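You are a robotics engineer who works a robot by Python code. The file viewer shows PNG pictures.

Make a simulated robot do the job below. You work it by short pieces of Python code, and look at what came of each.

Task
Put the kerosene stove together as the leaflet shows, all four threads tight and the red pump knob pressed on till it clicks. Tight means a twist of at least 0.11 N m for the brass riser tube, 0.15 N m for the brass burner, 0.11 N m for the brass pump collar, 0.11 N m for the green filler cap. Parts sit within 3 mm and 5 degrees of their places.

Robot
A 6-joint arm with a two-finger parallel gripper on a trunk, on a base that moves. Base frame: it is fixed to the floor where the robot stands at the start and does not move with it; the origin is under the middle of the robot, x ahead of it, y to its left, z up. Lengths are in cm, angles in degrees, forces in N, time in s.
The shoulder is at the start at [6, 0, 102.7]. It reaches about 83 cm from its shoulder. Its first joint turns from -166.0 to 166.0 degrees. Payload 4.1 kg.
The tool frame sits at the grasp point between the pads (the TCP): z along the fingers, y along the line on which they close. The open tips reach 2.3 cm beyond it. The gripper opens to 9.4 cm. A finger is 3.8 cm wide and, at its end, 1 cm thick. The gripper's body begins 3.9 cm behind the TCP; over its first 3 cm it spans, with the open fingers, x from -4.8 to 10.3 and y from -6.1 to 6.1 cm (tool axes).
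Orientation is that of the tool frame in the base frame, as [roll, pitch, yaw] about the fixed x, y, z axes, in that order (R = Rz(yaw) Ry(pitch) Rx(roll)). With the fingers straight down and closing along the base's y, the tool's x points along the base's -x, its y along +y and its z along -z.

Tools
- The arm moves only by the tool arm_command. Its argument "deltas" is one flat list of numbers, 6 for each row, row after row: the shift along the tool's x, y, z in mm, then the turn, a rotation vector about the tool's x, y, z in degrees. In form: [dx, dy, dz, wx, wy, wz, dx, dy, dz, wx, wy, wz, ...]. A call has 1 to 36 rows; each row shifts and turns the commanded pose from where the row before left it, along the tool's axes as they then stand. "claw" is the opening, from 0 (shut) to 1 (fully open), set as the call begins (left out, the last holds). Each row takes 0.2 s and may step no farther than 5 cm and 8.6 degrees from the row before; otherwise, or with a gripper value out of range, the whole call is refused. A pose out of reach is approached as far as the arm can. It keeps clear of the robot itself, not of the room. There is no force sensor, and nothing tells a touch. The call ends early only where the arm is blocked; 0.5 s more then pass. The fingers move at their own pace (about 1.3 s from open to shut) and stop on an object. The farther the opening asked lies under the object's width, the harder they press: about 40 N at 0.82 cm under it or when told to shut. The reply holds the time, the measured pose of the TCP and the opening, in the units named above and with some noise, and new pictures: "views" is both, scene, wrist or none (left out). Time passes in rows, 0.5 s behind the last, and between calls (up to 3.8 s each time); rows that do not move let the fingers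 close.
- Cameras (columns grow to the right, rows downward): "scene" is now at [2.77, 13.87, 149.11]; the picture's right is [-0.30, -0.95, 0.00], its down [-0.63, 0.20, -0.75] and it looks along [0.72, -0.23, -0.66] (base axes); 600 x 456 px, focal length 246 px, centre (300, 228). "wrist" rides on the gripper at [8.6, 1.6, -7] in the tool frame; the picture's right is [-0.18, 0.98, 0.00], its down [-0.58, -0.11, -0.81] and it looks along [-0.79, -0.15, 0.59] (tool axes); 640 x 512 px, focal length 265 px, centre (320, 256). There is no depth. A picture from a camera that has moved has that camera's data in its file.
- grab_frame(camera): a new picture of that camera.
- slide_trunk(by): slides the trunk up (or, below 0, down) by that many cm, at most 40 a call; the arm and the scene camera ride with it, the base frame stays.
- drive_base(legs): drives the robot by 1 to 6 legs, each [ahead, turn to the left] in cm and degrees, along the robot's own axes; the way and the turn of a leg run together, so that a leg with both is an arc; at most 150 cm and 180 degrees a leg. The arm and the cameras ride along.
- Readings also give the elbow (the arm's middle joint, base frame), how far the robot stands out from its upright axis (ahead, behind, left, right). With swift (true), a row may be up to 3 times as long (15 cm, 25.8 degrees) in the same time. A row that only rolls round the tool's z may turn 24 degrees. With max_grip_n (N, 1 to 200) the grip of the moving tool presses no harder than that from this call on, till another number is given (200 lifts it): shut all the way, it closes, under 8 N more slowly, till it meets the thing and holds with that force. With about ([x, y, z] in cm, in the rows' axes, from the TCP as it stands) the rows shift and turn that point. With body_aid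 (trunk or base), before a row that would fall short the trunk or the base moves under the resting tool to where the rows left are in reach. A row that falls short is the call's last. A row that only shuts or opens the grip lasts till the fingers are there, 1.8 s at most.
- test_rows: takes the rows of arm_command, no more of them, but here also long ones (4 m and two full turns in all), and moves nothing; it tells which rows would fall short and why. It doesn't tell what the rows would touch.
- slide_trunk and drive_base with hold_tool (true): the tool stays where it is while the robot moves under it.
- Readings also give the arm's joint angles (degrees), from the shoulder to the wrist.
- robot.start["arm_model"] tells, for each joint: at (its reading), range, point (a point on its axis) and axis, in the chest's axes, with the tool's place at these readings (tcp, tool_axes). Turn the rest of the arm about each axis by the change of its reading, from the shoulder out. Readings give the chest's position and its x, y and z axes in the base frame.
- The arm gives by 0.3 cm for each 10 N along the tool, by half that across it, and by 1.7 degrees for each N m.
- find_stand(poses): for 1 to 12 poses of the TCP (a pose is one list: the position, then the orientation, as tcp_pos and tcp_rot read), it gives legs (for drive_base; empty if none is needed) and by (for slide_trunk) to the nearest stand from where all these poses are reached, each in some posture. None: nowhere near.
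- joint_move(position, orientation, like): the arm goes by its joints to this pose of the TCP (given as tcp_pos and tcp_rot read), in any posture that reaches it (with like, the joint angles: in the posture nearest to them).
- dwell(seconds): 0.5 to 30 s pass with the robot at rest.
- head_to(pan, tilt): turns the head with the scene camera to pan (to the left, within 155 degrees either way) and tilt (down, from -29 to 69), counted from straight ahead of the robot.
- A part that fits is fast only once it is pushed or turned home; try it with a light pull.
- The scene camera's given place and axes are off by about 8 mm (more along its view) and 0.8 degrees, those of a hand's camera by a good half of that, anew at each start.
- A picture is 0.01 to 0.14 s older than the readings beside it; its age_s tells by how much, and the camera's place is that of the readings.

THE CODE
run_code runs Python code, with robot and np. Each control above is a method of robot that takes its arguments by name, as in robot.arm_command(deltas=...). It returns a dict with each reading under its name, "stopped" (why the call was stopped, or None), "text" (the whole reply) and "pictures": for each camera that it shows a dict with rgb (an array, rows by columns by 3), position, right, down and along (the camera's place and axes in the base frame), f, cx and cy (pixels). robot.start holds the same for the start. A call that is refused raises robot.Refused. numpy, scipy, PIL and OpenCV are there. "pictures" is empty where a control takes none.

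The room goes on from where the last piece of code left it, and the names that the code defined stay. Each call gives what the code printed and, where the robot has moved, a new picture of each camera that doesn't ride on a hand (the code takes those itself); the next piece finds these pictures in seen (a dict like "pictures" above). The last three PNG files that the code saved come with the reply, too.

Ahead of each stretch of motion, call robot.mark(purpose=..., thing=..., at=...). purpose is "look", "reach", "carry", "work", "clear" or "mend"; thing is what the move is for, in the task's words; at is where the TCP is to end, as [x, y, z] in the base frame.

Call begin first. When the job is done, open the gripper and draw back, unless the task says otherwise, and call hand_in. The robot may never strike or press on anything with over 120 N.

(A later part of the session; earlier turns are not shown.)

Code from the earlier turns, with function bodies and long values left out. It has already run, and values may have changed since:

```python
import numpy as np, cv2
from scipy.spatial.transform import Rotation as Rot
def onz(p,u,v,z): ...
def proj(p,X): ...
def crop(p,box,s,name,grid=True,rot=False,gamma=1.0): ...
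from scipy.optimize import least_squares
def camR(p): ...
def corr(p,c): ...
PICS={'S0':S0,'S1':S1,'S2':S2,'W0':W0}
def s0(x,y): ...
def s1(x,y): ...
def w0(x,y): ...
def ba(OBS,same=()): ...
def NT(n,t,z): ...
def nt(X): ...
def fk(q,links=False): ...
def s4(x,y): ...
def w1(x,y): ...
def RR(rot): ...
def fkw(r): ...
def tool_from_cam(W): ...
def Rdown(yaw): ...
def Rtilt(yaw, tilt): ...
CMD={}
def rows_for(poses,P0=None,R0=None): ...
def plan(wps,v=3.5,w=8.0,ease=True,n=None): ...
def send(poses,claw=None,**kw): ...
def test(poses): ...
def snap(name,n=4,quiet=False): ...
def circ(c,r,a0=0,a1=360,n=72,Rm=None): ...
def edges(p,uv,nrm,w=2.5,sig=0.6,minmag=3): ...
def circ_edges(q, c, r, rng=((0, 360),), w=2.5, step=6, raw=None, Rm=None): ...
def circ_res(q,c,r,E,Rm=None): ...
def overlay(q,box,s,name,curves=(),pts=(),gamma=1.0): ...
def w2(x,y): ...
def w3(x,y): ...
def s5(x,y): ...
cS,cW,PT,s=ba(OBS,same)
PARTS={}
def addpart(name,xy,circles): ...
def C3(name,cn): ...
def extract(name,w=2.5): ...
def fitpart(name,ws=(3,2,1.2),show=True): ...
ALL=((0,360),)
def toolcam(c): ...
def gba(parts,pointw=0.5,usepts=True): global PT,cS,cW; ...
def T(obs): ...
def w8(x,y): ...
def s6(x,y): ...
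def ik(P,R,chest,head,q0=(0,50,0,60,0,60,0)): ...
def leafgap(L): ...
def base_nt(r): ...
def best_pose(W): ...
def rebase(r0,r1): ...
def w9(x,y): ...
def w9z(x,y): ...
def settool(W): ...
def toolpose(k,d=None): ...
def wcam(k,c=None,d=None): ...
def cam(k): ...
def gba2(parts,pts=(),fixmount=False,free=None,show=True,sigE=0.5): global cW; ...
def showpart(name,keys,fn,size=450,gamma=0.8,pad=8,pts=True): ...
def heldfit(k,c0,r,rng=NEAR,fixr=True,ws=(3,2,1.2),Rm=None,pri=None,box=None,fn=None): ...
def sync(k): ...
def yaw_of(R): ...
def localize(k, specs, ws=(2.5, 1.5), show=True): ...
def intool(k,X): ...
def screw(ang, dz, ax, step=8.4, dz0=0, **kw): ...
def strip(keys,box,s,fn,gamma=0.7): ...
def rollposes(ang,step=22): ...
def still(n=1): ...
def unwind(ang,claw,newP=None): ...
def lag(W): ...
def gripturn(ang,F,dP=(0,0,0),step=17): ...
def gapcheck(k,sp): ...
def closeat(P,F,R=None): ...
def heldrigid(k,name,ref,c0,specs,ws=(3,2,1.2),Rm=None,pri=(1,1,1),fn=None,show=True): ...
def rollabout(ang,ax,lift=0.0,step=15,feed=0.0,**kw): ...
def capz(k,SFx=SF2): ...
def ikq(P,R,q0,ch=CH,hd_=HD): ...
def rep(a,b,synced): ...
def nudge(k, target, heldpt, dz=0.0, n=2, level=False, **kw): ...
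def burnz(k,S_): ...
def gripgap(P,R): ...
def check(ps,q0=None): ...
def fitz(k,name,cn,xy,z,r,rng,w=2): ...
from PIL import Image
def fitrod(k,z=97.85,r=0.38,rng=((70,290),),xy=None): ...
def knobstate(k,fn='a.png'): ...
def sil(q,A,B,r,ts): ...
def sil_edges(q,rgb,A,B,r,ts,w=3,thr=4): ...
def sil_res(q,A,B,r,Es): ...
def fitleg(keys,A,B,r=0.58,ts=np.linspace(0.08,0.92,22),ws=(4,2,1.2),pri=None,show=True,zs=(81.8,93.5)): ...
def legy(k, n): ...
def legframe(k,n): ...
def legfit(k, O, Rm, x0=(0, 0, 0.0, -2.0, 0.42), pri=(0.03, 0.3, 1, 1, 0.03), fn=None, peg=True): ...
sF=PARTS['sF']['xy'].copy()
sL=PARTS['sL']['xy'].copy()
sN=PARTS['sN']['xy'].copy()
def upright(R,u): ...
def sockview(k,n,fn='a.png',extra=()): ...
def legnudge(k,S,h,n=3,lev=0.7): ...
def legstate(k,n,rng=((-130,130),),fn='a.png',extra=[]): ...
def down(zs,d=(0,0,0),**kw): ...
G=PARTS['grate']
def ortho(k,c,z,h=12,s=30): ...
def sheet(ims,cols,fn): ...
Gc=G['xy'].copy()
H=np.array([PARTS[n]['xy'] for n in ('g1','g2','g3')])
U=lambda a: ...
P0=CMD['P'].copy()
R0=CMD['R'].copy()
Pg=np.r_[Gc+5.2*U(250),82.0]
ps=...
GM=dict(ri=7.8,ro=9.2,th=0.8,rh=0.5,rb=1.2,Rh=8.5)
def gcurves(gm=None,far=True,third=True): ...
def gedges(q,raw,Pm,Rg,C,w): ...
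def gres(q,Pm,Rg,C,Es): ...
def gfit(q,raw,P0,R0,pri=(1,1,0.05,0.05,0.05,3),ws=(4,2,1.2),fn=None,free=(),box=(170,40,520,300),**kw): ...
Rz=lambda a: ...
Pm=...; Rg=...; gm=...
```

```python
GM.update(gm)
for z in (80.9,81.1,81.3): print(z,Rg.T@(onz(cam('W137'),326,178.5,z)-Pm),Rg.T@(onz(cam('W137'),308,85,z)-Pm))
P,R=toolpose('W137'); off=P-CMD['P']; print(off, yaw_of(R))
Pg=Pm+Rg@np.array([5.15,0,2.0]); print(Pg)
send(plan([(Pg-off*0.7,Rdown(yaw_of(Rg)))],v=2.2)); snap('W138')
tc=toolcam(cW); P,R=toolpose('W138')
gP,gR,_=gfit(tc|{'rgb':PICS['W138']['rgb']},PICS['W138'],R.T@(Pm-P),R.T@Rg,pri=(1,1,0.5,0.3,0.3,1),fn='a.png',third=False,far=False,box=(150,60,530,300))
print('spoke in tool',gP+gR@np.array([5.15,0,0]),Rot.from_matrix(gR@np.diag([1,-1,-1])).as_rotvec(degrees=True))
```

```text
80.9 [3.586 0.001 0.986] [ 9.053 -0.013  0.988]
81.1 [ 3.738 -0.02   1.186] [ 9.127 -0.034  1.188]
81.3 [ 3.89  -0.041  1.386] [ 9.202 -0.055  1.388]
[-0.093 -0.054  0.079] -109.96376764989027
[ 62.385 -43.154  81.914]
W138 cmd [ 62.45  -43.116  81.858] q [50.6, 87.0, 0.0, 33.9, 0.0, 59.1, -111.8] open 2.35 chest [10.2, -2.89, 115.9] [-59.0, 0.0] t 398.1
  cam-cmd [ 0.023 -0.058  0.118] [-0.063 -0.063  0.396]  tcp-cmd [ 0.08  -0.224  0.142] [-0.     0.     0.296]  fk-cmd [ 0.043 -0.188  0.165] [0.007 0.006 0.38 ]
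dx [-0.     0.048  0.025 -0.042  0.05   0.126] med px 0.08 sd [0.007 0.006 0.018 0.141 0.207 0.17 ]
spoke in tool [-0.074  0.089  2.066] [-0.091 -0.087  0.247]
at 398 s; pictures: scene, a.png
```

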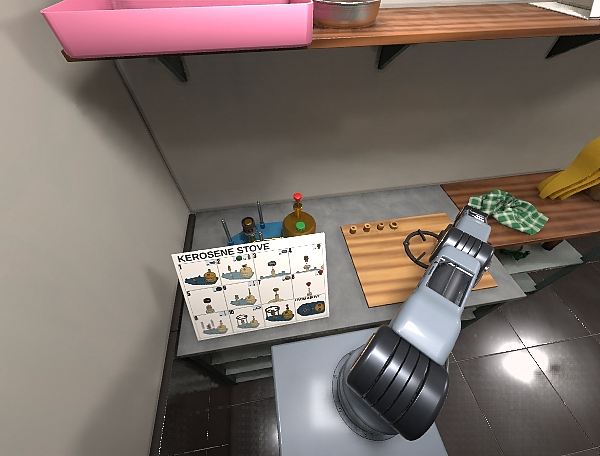

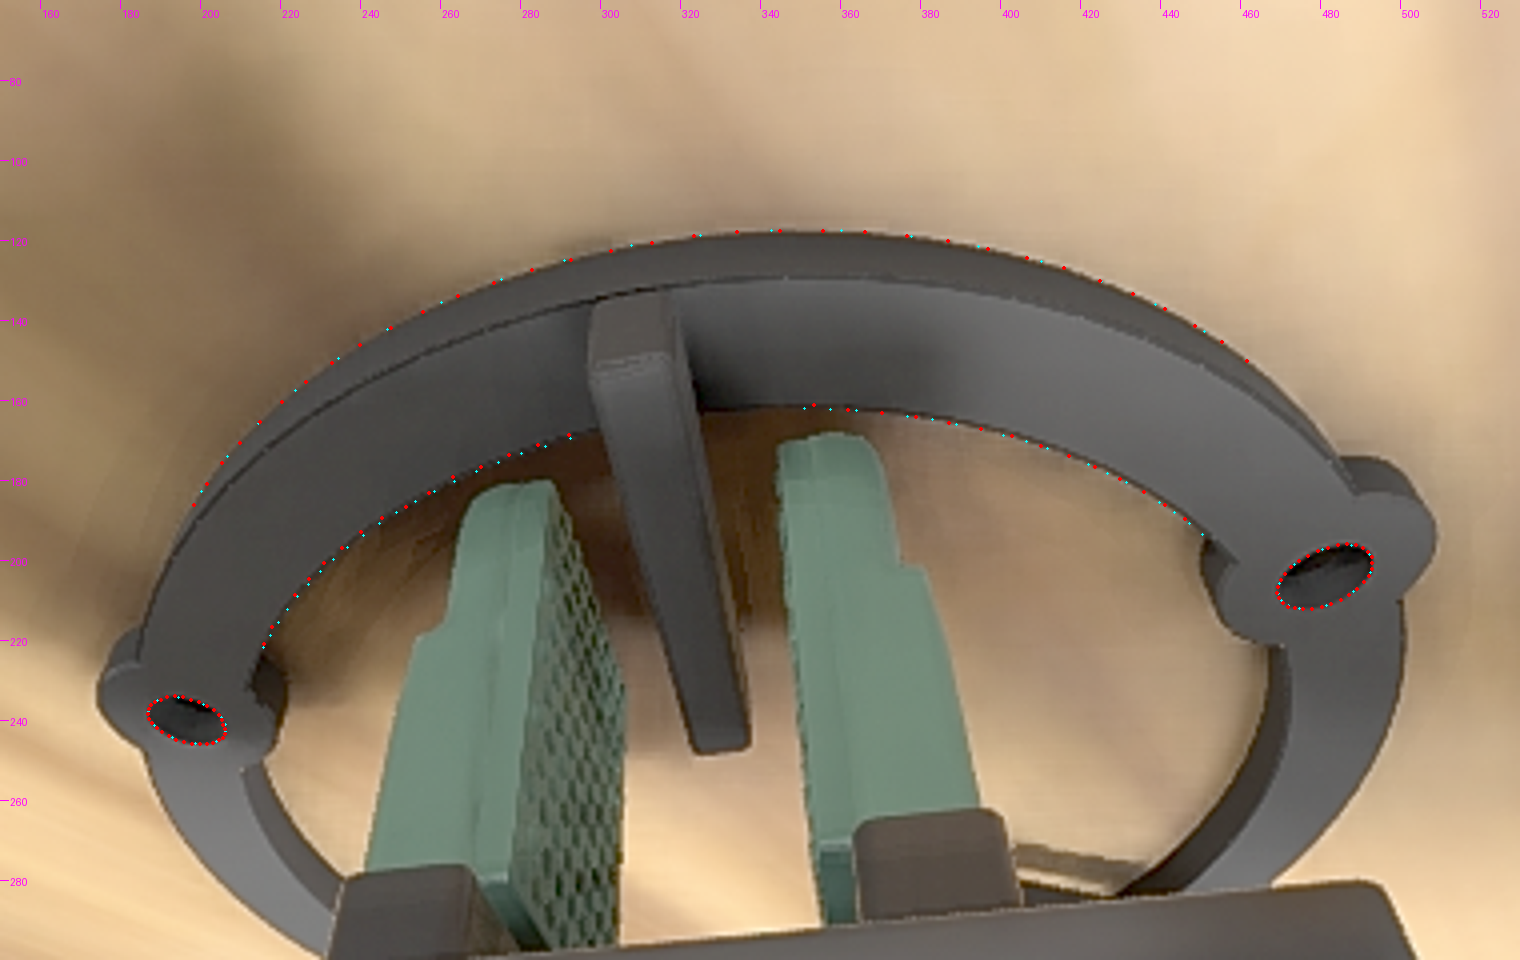

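```python
closeat(CMD['P']+CMD['R']@np.array([0,0.07,0.08]),70); snap('W139')
def ginhand(k,fn=None,pri=(0.5,0.5,0.5,1,3,1),ws=(4,2,1.2)):
    global gP,gR
    tc=toolcam(cW); tc['rgb']=PICS[k]['rgb']
    gP,gR,_=gfit(tc,PICS[k],gP,gR,pri=pri,fn=fn,third=False,far=True,box=(150,60,530,300),ws=ws)
    print(k,'spoke in tool',gP+gR@np.array([5.15,0,0]),Rot.from_matrix(gR@np.diag([1,-1,-1])).as_rotvec(degrees=True))
ginhand('W139')
robot.mark(purpose='carry',thing='grate',at=[69.24,25.95,96.7])
down((-0.3,-0.9,-1.7,-2.5,-3.0)); snap('W140'); ginhand('W140','a.png',ws=(6,3,1.2))
```

```text
W139 cmd [ 62.385 -43.092  81.778] q [50.6, 87.2, 0.0, 33.7, 0.0, 59.1, -111.4] open 0.74 chest [10.19, -2.89, 115.9] [-59.0, 0.0] t 399.4
  cam-cmd [-0.033 -0.069  0.113] [-0.013 -0.037 -0.147]  tcp-cmd [ 0.035 -0.188  0.142] [-0.129 -0.059 -0.104]  fk-cmd [ 0.093 -0.211  0.14 ] [ 0.001  0.006 -0.02 ]
dx [-0.005  0.05   0.084  0.032 -0.129  0.361] med px 0.08 sd [0.007 0.005 0.009 0.066 0.134 0.091]
W139 spoke in tool [-0.079  0.007  1.97 ] [-0.059  0.041 -0.114]
W140 cmd [ 62.385 -43.092  84.778] q [50.6, 81.3, 0.0, 40.1, -0.3, 58.5, -111.1] open 0.74 chest [10.22, -2.91, 115.9] [-59.0, 0.0] t 400.9
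  cam-cmd [0.088 0.003 0.157] [-0.315  0.05  -0.158]  tcp-cmd [ 0.015 -0.258  0.172] [-0.222 -0.024 -0.204]  fk-cmd [ 0.031 -0.254  0.083] [-0.243  0.114 -0.163]
dx [-0.003  0.002 -0.005  0.033  0.009 -0.016] med px 0.08 sd [0.007 0.005 0.009 0.063 0.132 0.094]
W140 spoke in tool [-0.082  0.006  1.975] [-0.026  0.032 -0.098]
at 401 s; pictures: scene, a.png
```

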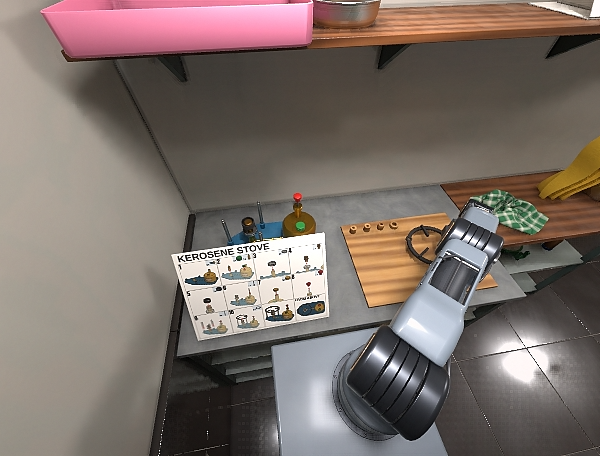

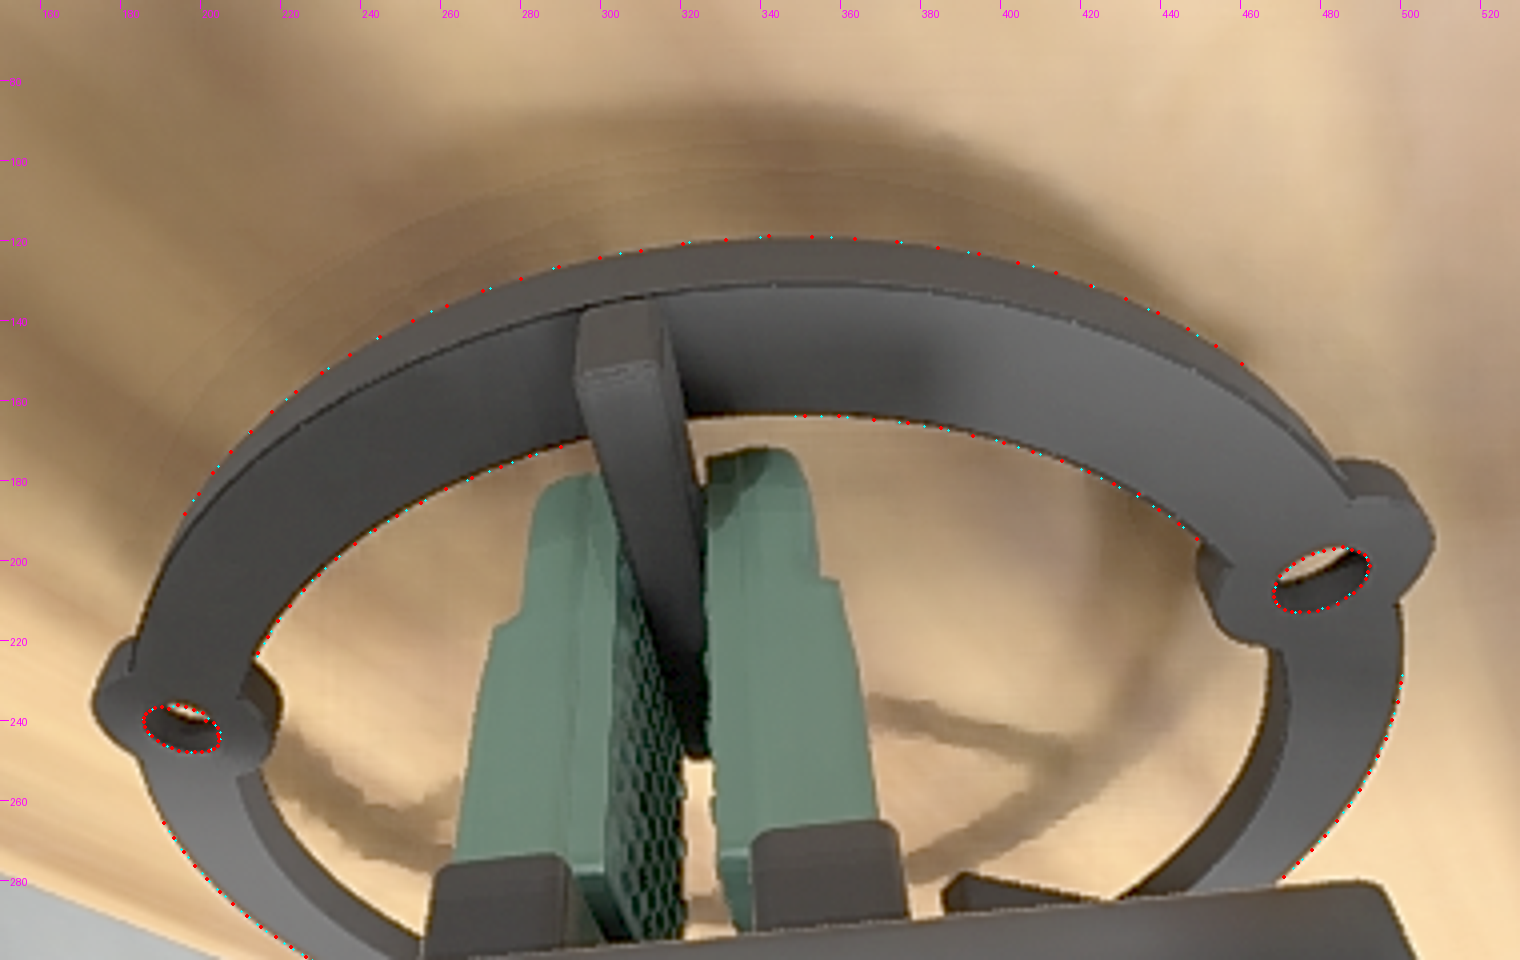

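```python
S3=np.array([sF,sN,sL]); Sc=S3.mean(0); ang=np.degrees(np.arctan2(*(S3-Sc).T[::-1]))%360; print(Sc,np.linalg.norm(S3-Sc,axis=1),ang)
aG=np.mean([ang[0]-60,ang[1]+60,ang[2]+180]); print(aG)
def gtarget(zb,Sc_=None,a=None):
    Rw=Rz(aG if a is None else a); R=Rw@gR.T; return np.r_[Sc if Sc_ is None else Sc_,zb+GM['th']]-R@gP,R
tgt,Rf=gtarget(96.8); print(tgt,yaw_of(Rf))
ps=plan([(NT(57,-47,91),Rdown(252)),(NT(66,-30,101.5),Rdown(259)),(NT(71,-14,104.8),Rdown(266)),(NT(72.3,6,104.8),Rdown(275)),(tgt+[0,-1.0,3.3],Rf),(tgt,Rf)],v=3.4); check(ps); print(test(ps))
print(np.array([np.r_[nt(p+R@gP)[:2],(p+R@gP)[2]-0.82] for p,R in ps]).round(1))
```

```text
[68.522 31.046] [8.502 8.516 8.485] [338.12  217.934  97.944]
277.99938009879435
[69.255 25.864 99.594] -82.09822362931205
ik err 0.0 arm gap 19.9 hand gap 12.6 min elbow 45.0 max J6 111.0 min J5 54.0 end q [-19.  58.  59.   0.  63. -70.] rows 26
every row is in reach
None
[[ 57.7 -47.   83. ]
 [ 58.2 -45.3  85.1]
 [ 59.  -43.2  87.4]
 [ 60.  -40.9  89.4]
 [ 61.1 -38.6  91.3]
 [ 62.4 -36.1  93.1]
 [ 63.8 -33.5  94.7]
 [ 65.2 -30.9  96.3]
 [ 66.5 -28.2  97.5]
 [ 67.7 -25.4  98.6]
 [ 68.6 -22.5  99.5]
 [ 69.6 -19.5 100.4]
 [ 70.6 -16.4 101.1]
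 [ 71.4 -13.2 101.7]
 [ 72.  -10.  102. ]
 [ 72.4  -6.8 102. ]
 [ 72.6  -3.6 102. ]
 [ 72.7  -0.3 102. ]
 [ 72.7   3.  102. ]
 [ 72.7   6.3 102. ]
 [ 72.7   9.6 102. ]
 [ 72.6  13.  101.9]
 [ 72.4  16.6 101.2]
 [ 72.4  19.  100. ]
 [ 72.5  19.8  98. ]
 [ 72.5  19.9  96.8]]
at 401 s; pictures: scene
```

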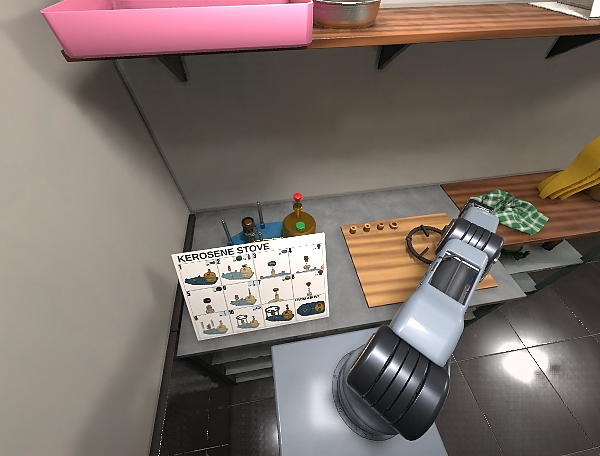

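```python
send(ps); snap('W141'); ginhand('W141')
SG=[('sN','out',((-120,120),)),('sF','out',((-120,120),))]
localize('W141',SG)
def gstate(k,fn='a.png'):
    P,R=toolpose(k); Pw=P+R@gP; Rw=R@gR
    hs=np.array([Pw+Rw@np.r_[8.5*U(a),-GM['th']] for a in (60,-60,180)])
    print('holes - sockets (sF,sN,sL)\n',hs-np.c_[S3,np.zeros(3)],'centre',Pw[:2]-Sc,'turn',(yaw_of(Rw)%360-aG).round(2))
    overlay(cam(k),(130,30,530,300),4,fn,[circ(*C3(n,'out'),n=36) for n in ('sN','sF','sL')]+[circ(np.r_[s,93.85],0.635,n=30) for s in S3]+[circ(np.r_[s,94.6],0.39,n=20) for s in S3]+[circ(np.r_[s,88],0.635,n=20) for s in S3],gamma=0.65)
    return Pw,Rw,hs
Pw,Rw,hs=gstate('W141')
```

```text
W141 cmd [69.255 25.864 99.594] q [-18.8, 57.4, 0.0, 60.3, -0.3, 62.0, -69.9] open 0.74 chest [10.21, -2.87, 115.9] [-59.0, 0.0] t 406.5
  cam-cmd [-0.108  0.207 -0.119] [-0.223 -0.39  -0.121]  tcp-cmd [-0.125 -0.114 -0.064] [-0.193 -0.303 -0.201]  fk-cmd [-0.082 -0.086 -0.094] [-0.147 -0.357 -0.178]
dx [-0.002 -0.001 -0.    -0.006  0.033 -0.024] med px 0.1 sd [0.007 0.005 0.009 0.065 0.133 0.104]
W141 spoke in tool [-0.084  0.009  1.979] [-0.032 -0.001 -0.073]
W141 d [-0.005 -0.004 -0.018  0.062 -0.028  0.052] med px 0.2 tool [69.212 25.838 99.554] tool-cmd [-0.043 -0.026 -0.04 ] [-0.207 -0.37  -0.166]
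holes - sockets (sF,sN,sL)
 [[-0.031 -0.074 96.796]
 [-0.01  -0.007 96.71 ]
 [ 0.007 -0.014 96.703]] centre [-0.016 -0.029] turn -0.19
at 406 s; pictures: scene, a.png
```

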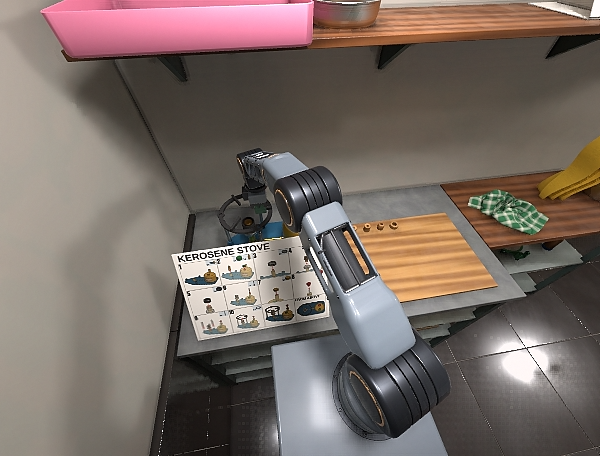

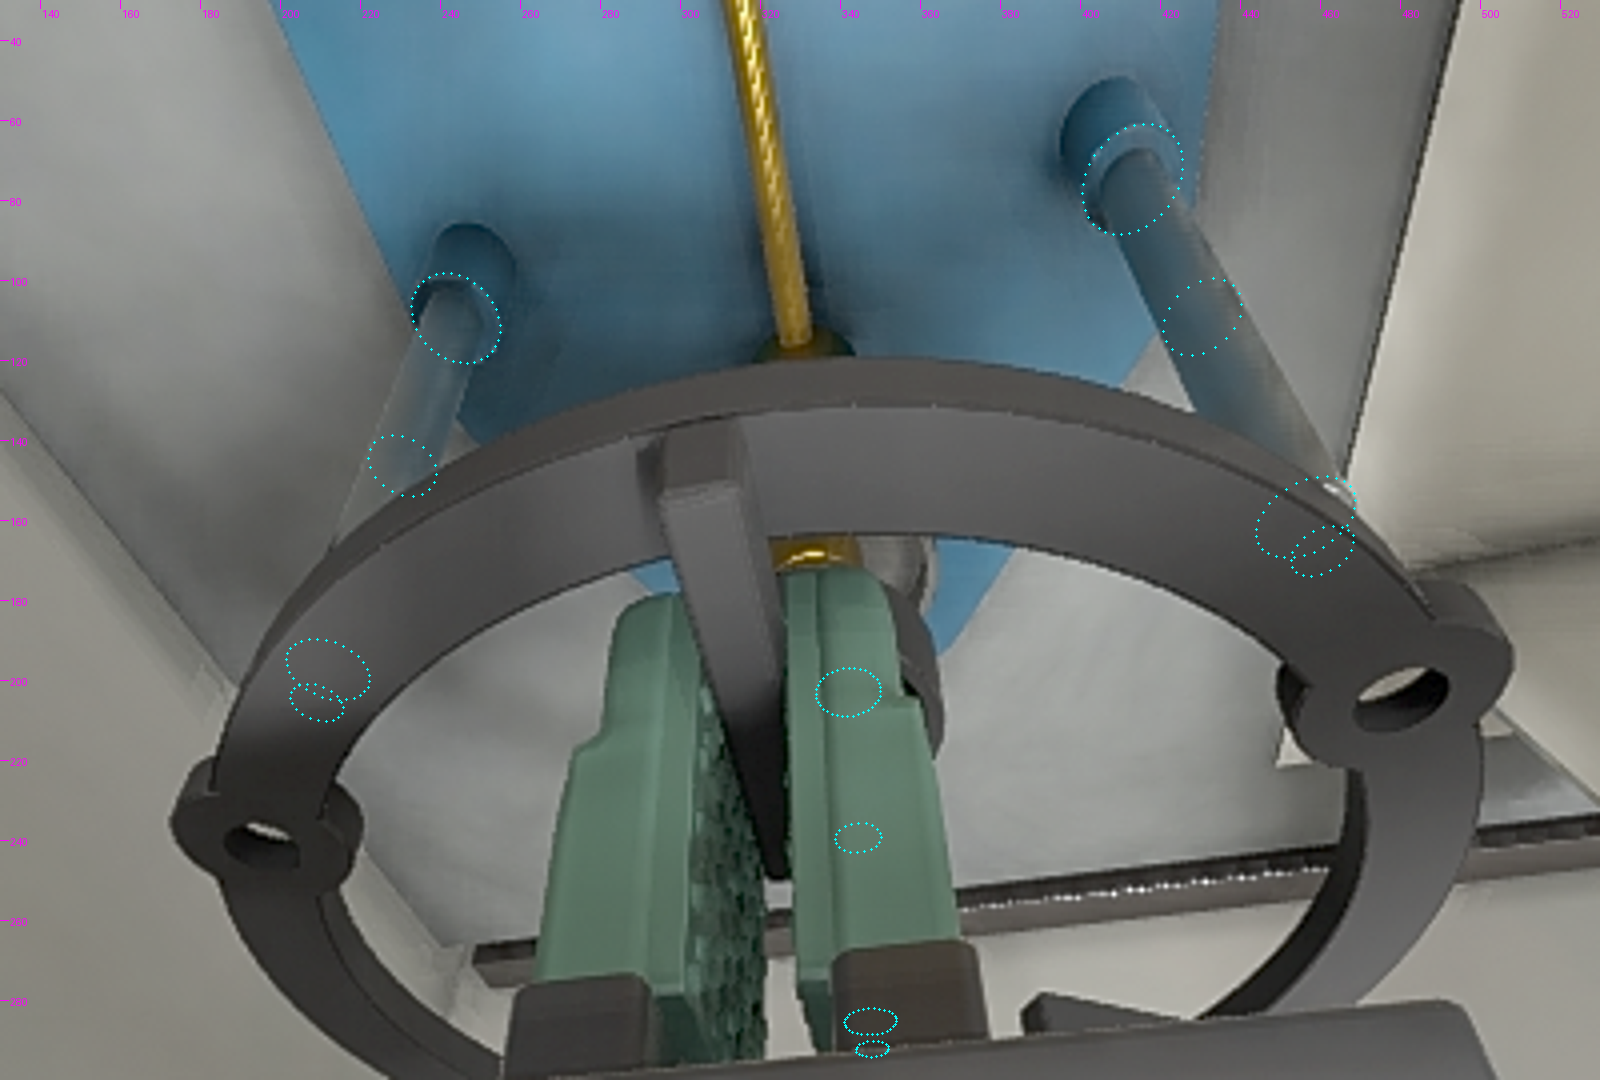

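```python
def gnudge(k,zb,n=3,gain=1.0,lev=0.6):
    P,R=toolpose(k); Pt,Rt=gtarget(zb); v=Rot.from_matrix(Rt@R.T).as_rotvec()*np.array([lev,lev,1]); Rn=Rot.from_rotvec(v).as_matrix()@R
    d=np.r_[Sc,zb+GM['th']]-Rn@gP-P; d[:2]*=gain; print('nudge',d,np.degrees(v))
    return send(plan([(CMD['P']+d,Rot.from_rotvec(v).as_matrix()@CMD['R'])],n=n,ease=False))
gnudge('W141',95.15); snap('W142'); ginhand('W142'); localize('W142',SG); Pw,Rw,hs=gstate('W142')
```

```text
nudge [ 0.041  0.028 -1.599] [0.105 0.216 0.191]
W142 cmd [69.297 25.893 97.995] q [-18.5, 59.4, 0.0, 59.4, 0.1, 61.2, -70.9] open 0.74 chest [10.22, -2.85, 115.9] [-59.0, 0.0] t 407.5
  cam-cmd [ 0.005  0.013 -0.139] [-0.161 -0.149  0.216]  tcp-cmd [-0.027 -0.113 -0.105] [-0.154 -0.096  0.208]  fk-cmd [ 0.088 -0.22  -0.099] [-0.082 -0.135  0.143]
dx [ 0.001 -0.     0.    -0.003 -0.016 -0.   ] med px 0.09 sd [0.007 0.005 0.009 0.066 0.133 0.102]
W142 spoke in tool [-0.083  0.009  1.977] [-0.034  0.015 -0.073]
W142 d [-0.002 -0.005 -0.01   0.056 -0.011 -0.034] med px 0.35 tool [69.375 25.775 97.846] tool-cmd [ 0.079 -0.118 -0.149] [-0.146 -0.141  0.19 ]
holes - sockets (sF,sN,sL)
 [[ 0.092 -0.063 95.04 ]
 [ 0.132 -0.135 95.063]
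 [ 0.018 -0.09  95.048]] centre [ 0.082 -0.096] turn 0.36
at 407 s; pictures: scene, a.png
```

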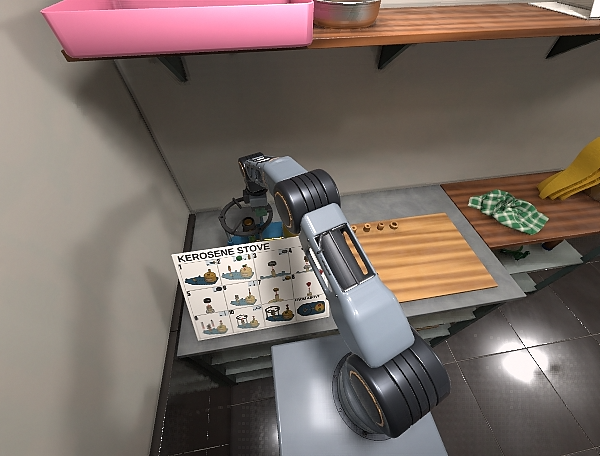

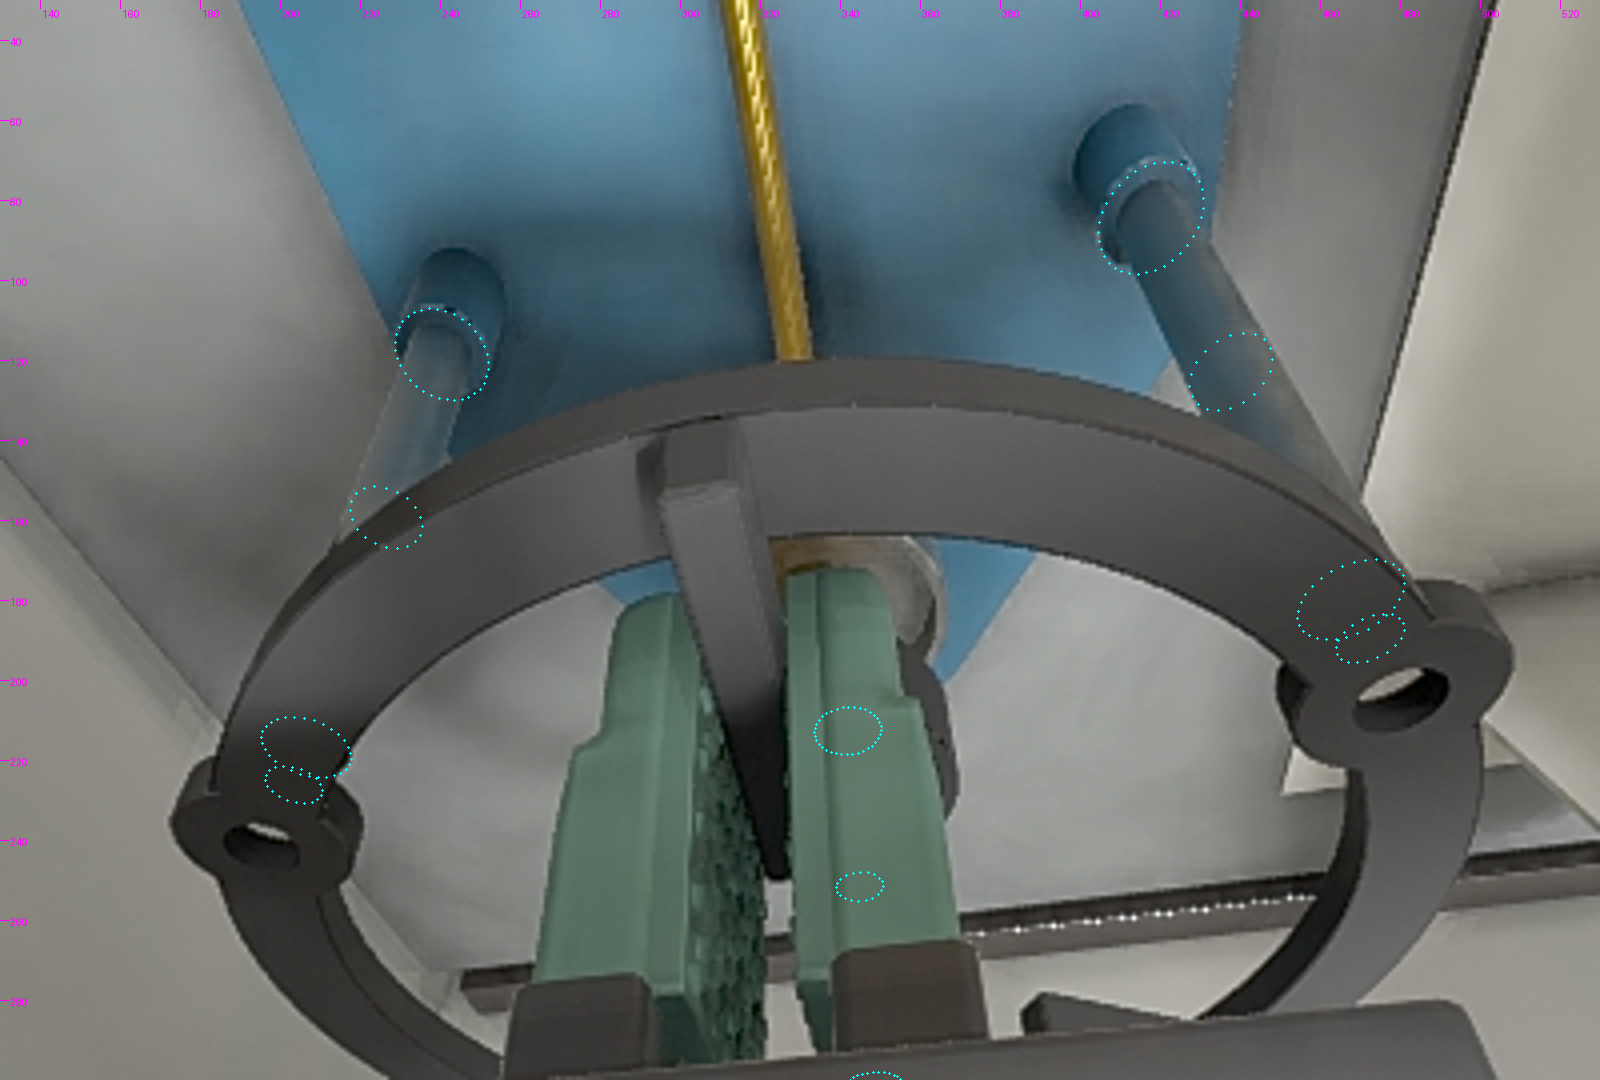

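```python
for n in ('sN','sF'):
    for k in ('W132','W133','W136','W141'):
        fitz(k,n,'foot',PARTS[n]['xy'],79.6,1.0,((-70,70),),w=4)
def locg(k,zf):
    W=PICS[k]; settool(W)
    for w in (2.5,1.5):
        q=cam(k)
        Es=[((np.r_[s,zf],1.0),circ_edges(q,np.r_[s,zf],1.0,((-75,75),),w=w,raw=W)) for s in (sF,sN)]
        Ls=[(s,sil_edges(q,W['rgb'],np.r_[s,83.2],np.r_[s,z1],0.635,np.linspace(0,1,12),w=w,thr=3)) for s,z1 in ((sF,86.0),(sN,87.5))]
        def res(d):
            q=wcam(k,None,d); e=np.concatenate([circ_res(q,c,r,E) for (c,r),E in Es]+[sil_res(q,np.r_[s,83],np.r_[s,88],0.635,E) for s,E in Ls])/0.35
            return np.r_[np.sign(e)*np.sqrt(np.log1p(e*e))*0.7,d[:3]/0.035,d[3:]/0.05]
        s=least_squares(res,W['d']); W['d']=s.x
    print(k,'d',s.x,'med px',round(0.5*np.median(np.abs(s.fun[:-6])),2),'tool-cmd',toolpose(k)[0]-W['cmd'][0])
    overlay(cam(k),(200,40,480,170),5,'b.png',[circ(c,r,n=30) for (c,r),E in Es]+[circ(*C3(n,'out'),n=30) for n in ('sN','sF')],[E for _,E in Es]+[e for _,E in Ls for e in E if len(e)],gamma=0.7)
```

```text
sN foot 79.566 1.013
sN foot 79.509 1.001
sN foot 79.523 1.015
sN foot 79.337 0.973
sF foot 79.434 1.007
sF foot 79.463 1.0
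sF foot 79.447 0.996
sF foot 79.465 0.991
at 407 s; pictures: none, as the robot has not moved
```

```python
locg('W141',79.46); gstate('W141'); locg('W142',79.46); Pw,Rw,hs=gstate('W142','/tmp/x.bmp')
```

```text
W141 d [-0.001 -0.014 -0.007  0.028 -0.038  0.055] med px 0.2 tool-cmd [-0.077 -0.036 -0.037]
holes - sockets (sF,sN,sL)
 [[-0.064 -0.084 96.801]
 [-0.043 -0.02  96.714]
 [-0.029 -0.026 96.705]] centre [-0.051 -0.041] turn -0.18
W142 d [ 0.011 -0.017 -0.006  0.036  0.036  0.094] med px 0.18 tool-cmd [ 0.058 -0.07  -0.02 ]
holes - sockets (sF,sN,sL)
 [[ 0.072 -0.014 95.17 ]
 [ 0.112 -0.087 95.19 ]
 [-0.002 -0.042 95.18 ]] centre [ 0.062 -0.047] turn 0.36
at 407 s; pictures: a.png, b.png
```

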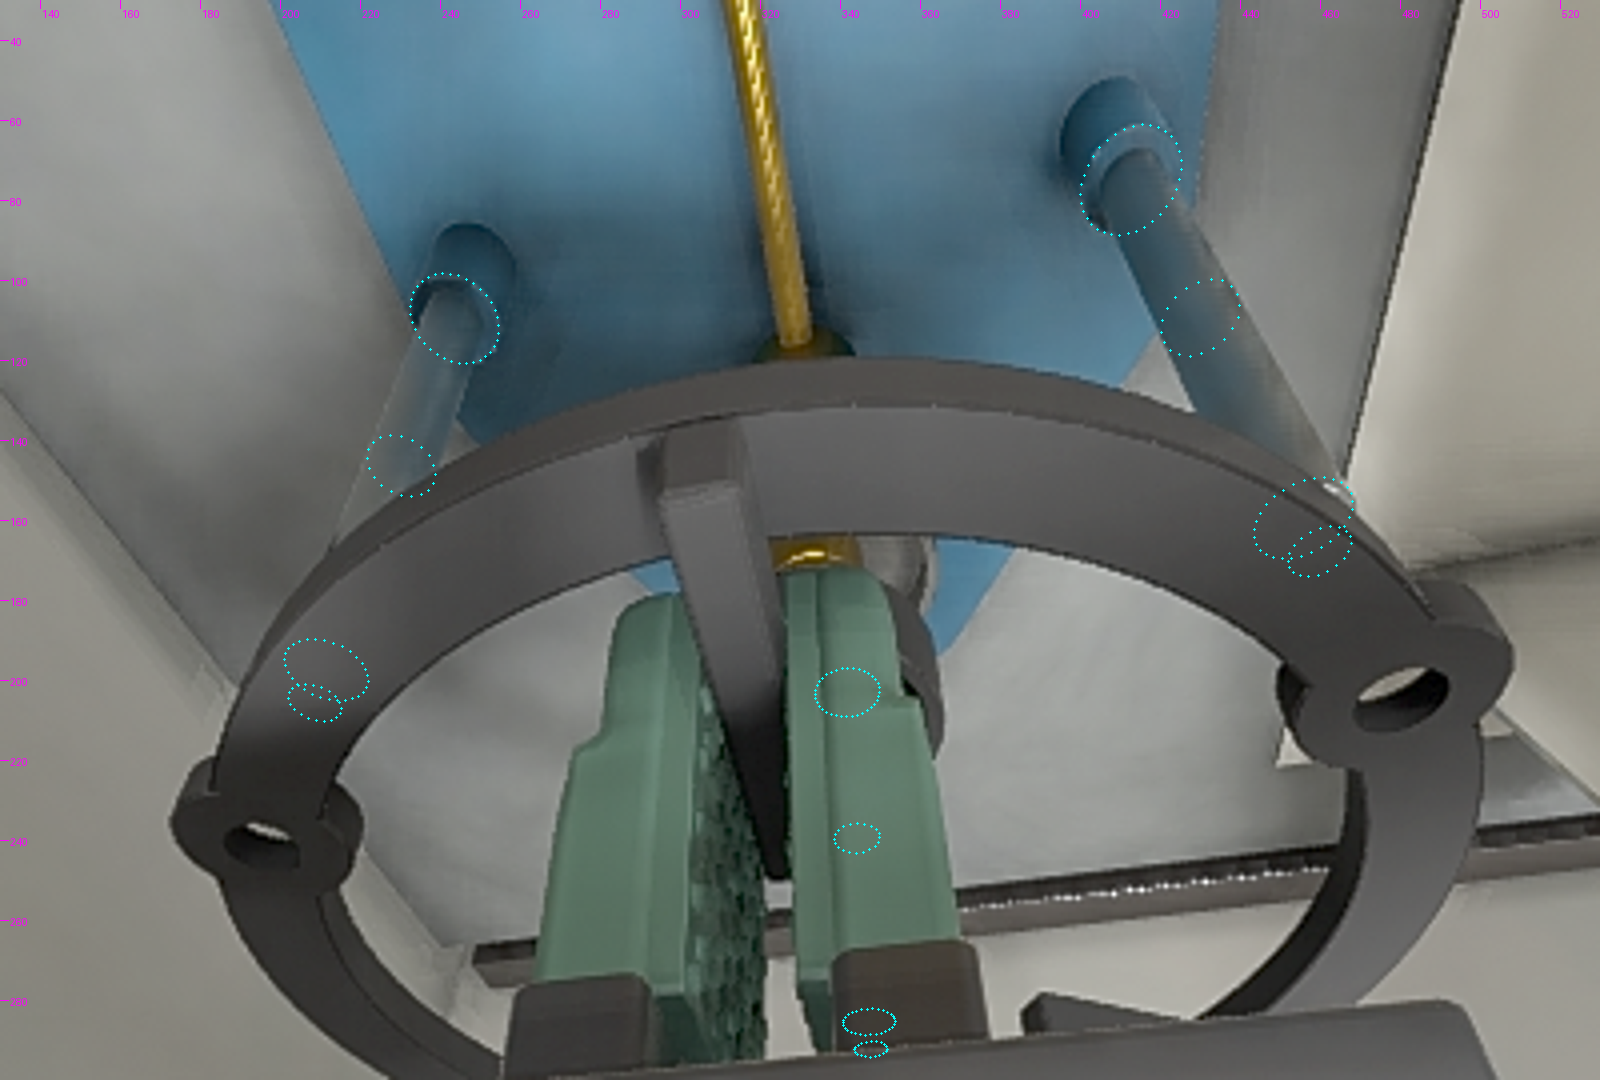

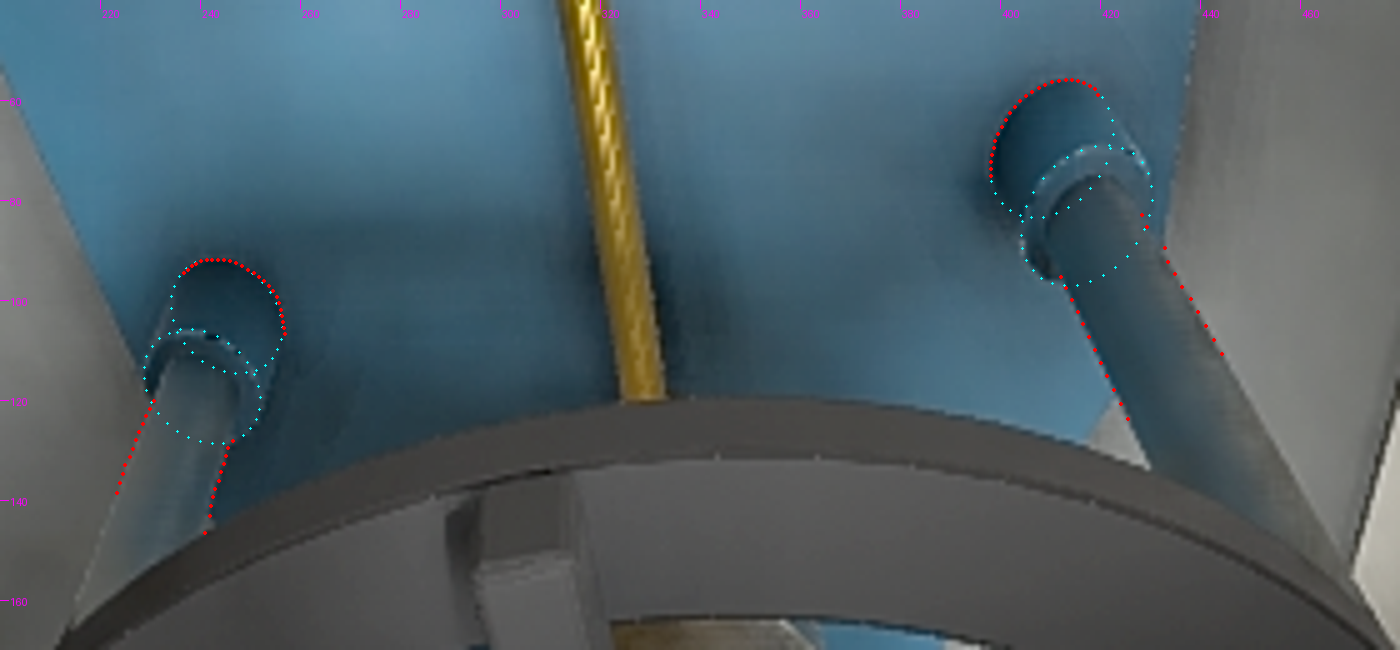

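```python
P0=CMD['P'].copy(); R1=Rz(-0.15)@CMD['R']; P1=P0+CMD['R']@gP-R1@gP+[-0.045,0.035,0]
send([(P1+[0,0,-z],R1) for z in (0.1,0.3,0.55,0.85)]); snap('W143'); ginhand('W143',ws=(2,1.2)); locg('W143',79.46); Pw,Rw,hs=gstate('W143')
P,R=toolpose('W143')
if P[2]-CMD['P'][2]<0.12 and np.ptp(hs[:,2])<0.15:
    h=hs[:,2].mean()-93.85+0.15
    down(np.array([0.4,0.75,1.0])*h); snap('W144'); ginhand('W144',ws=(2,1.2)); locg('W144',79.46); Pw,Rw,hs=gstate('W144')
    a=crop(cam('W144'),(165,205,235,265),10,'/tmp/a.bmp',gamma=0.6); b=crop(cam('W144'),(445,170,515,230),10,'/tmp/b.bmp',gamma=0.6); sheet([a,b],2,'b.png')
```

```text
W143 cmd [69.238 25.926 97.145] q [-18.6, 60.3, 0.0, 59.0, 0.1, 60.7, -70.8] open 0.74 chest [10.22, -2.86, 115.9] [-59.0, 0.0] t 408.6
  cam-cmd [0.096 0.112 0.085] [-0.137 -0.075  0.228]  tcp-cmd [ 0.142 -0.116  0.235] [-0.154 -0.096  0.358]  fk-cmd [ 0.173 -0.131  0.026] [-0.08  -0.138  0.293]
dx [-0.001 -0.001  0.001  0.002 -0.    -0.049] med px 0.08 sd [0.007 0.005 0.009 0.066 0.136 0.104]
W143 spoke in tool [-0.084  0.014  1.976] [-0.032  0.015 -0.024]
W143 d [ 0.011 -0.023  0.02   0.007  0.023  0.049] med px 0.2 tool-cmd [ 0.144 -0.021  0.164]
holes - sockets (sF,sN,sL)
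 [[ 0.096  0.055 94.501]
 [ 0.132  0.009 94.529]
 [ 0.043  0.045 94.519]] centre [0.092 0.036] turn 0.25
at 409 s; pictures: scene, b.png, a.png
```

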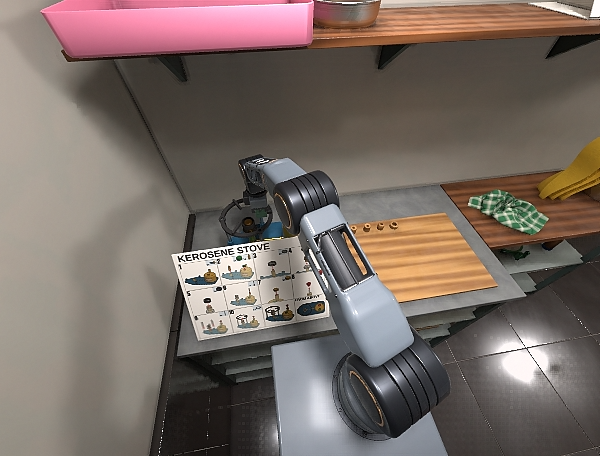

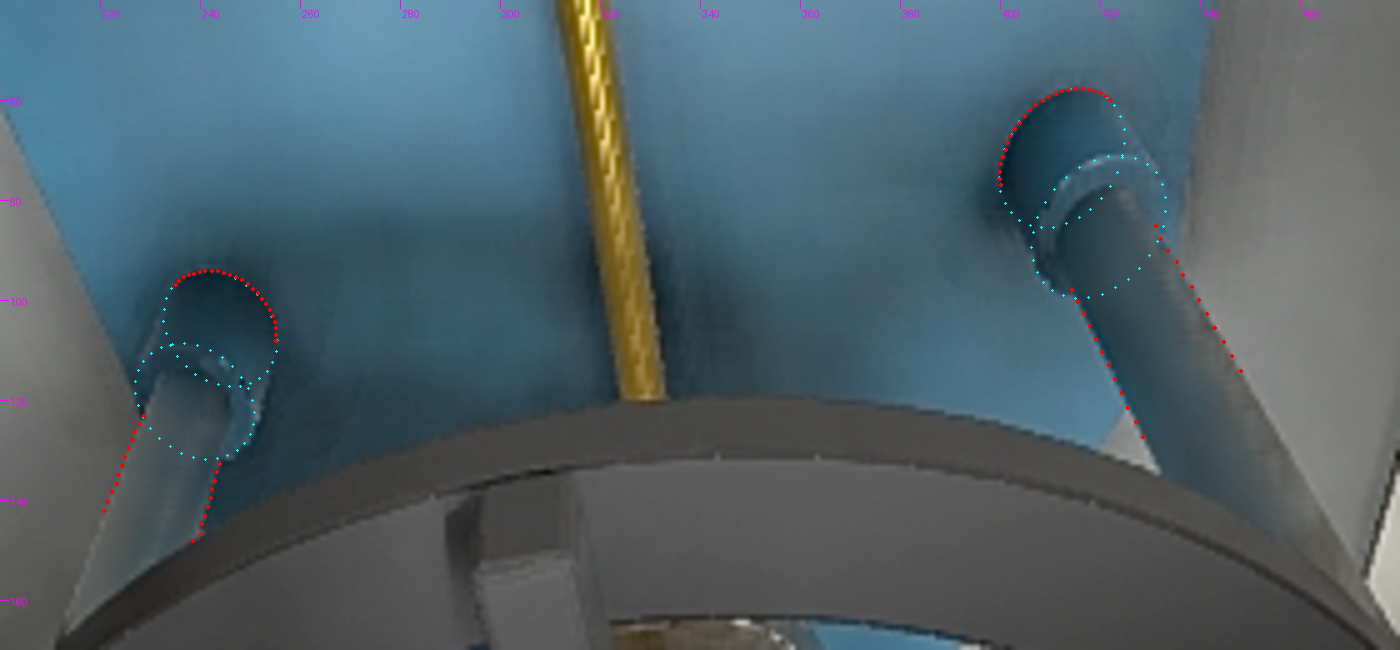

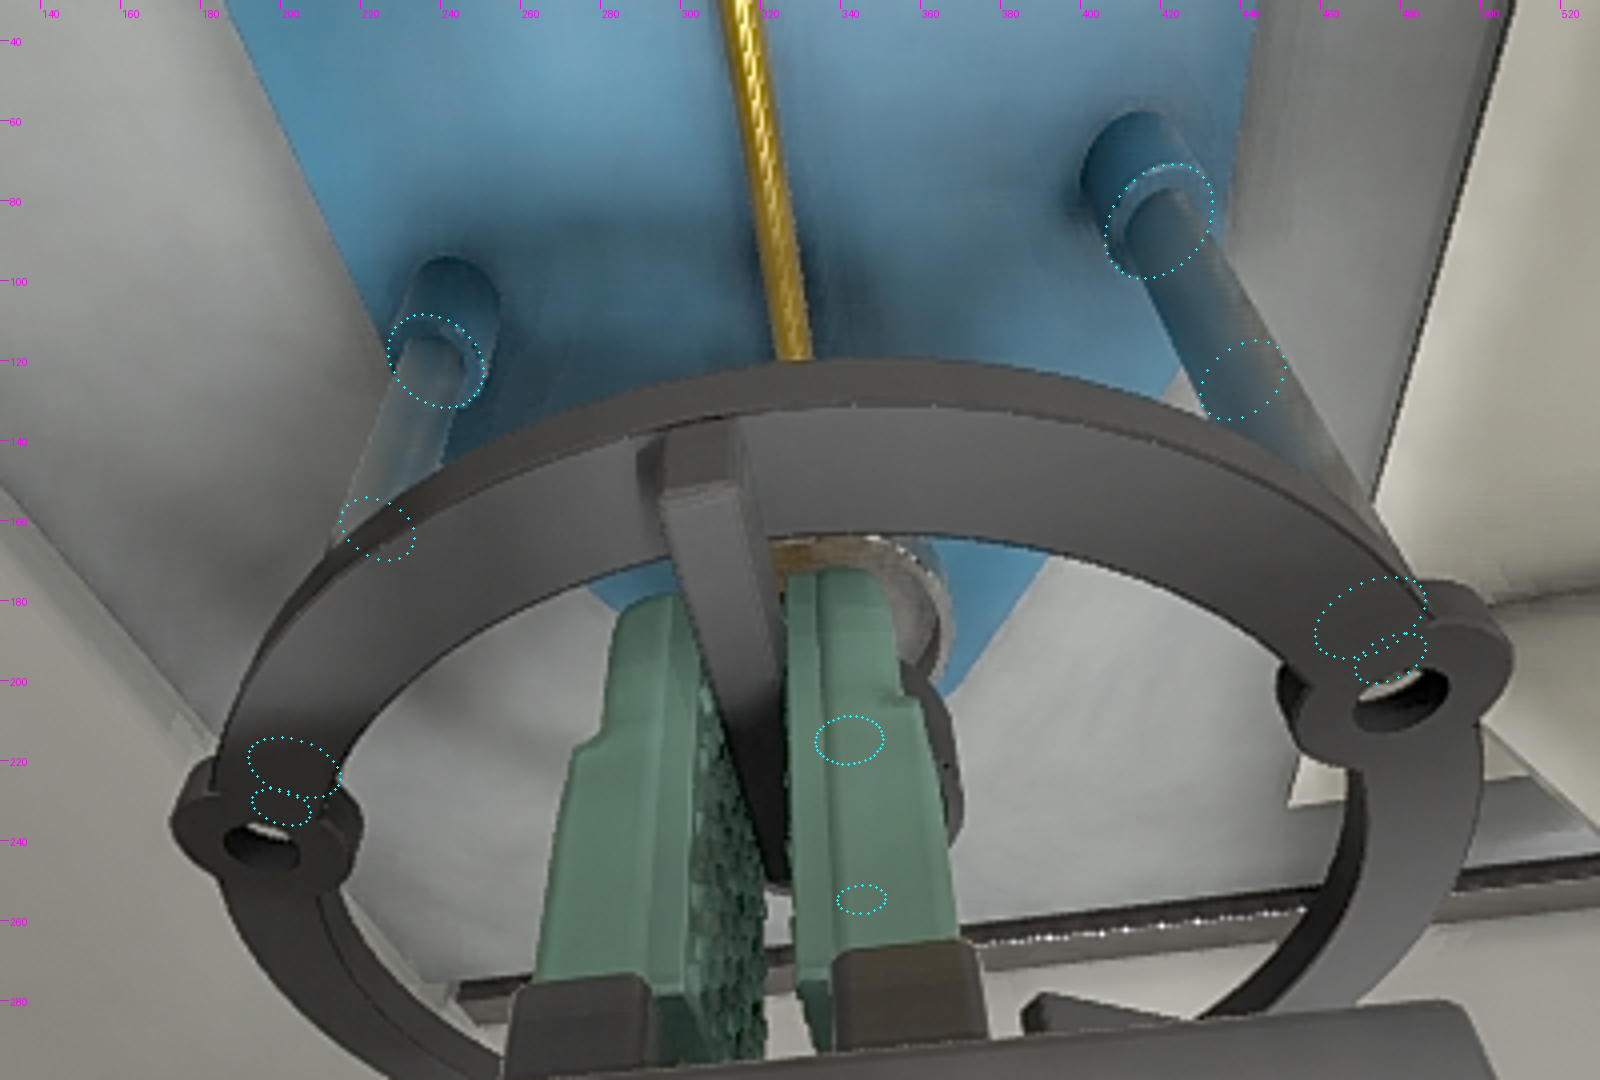

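```python
def holeview(k,fn):
    P,R=toolpose(k); Pw=P+R@gP; Rw=R@gR; q=cam(k); ims=[]
    for a,s,box in ((60,sF,(178,222,218,256)),(-60,sN,(460,184,500,218))):
        cs=[circ(Pw+Rw@np.r_[8.5*U(a),-GM['th']],0.5,n=30),circ(np.r_[s,94.6],0.39,n=14),circ(np.r_[s,94.85],0.2,n=10)]
        ims.append(overlay(q,box,16,'/tmp/a.bmp',cs,gamma=0.55))
    sheet(ims,2,fn)
holeview('W142','a.png'); holeview('W143','b.png')
```

```text
at 409 s; pictures: a.png, b.png
```

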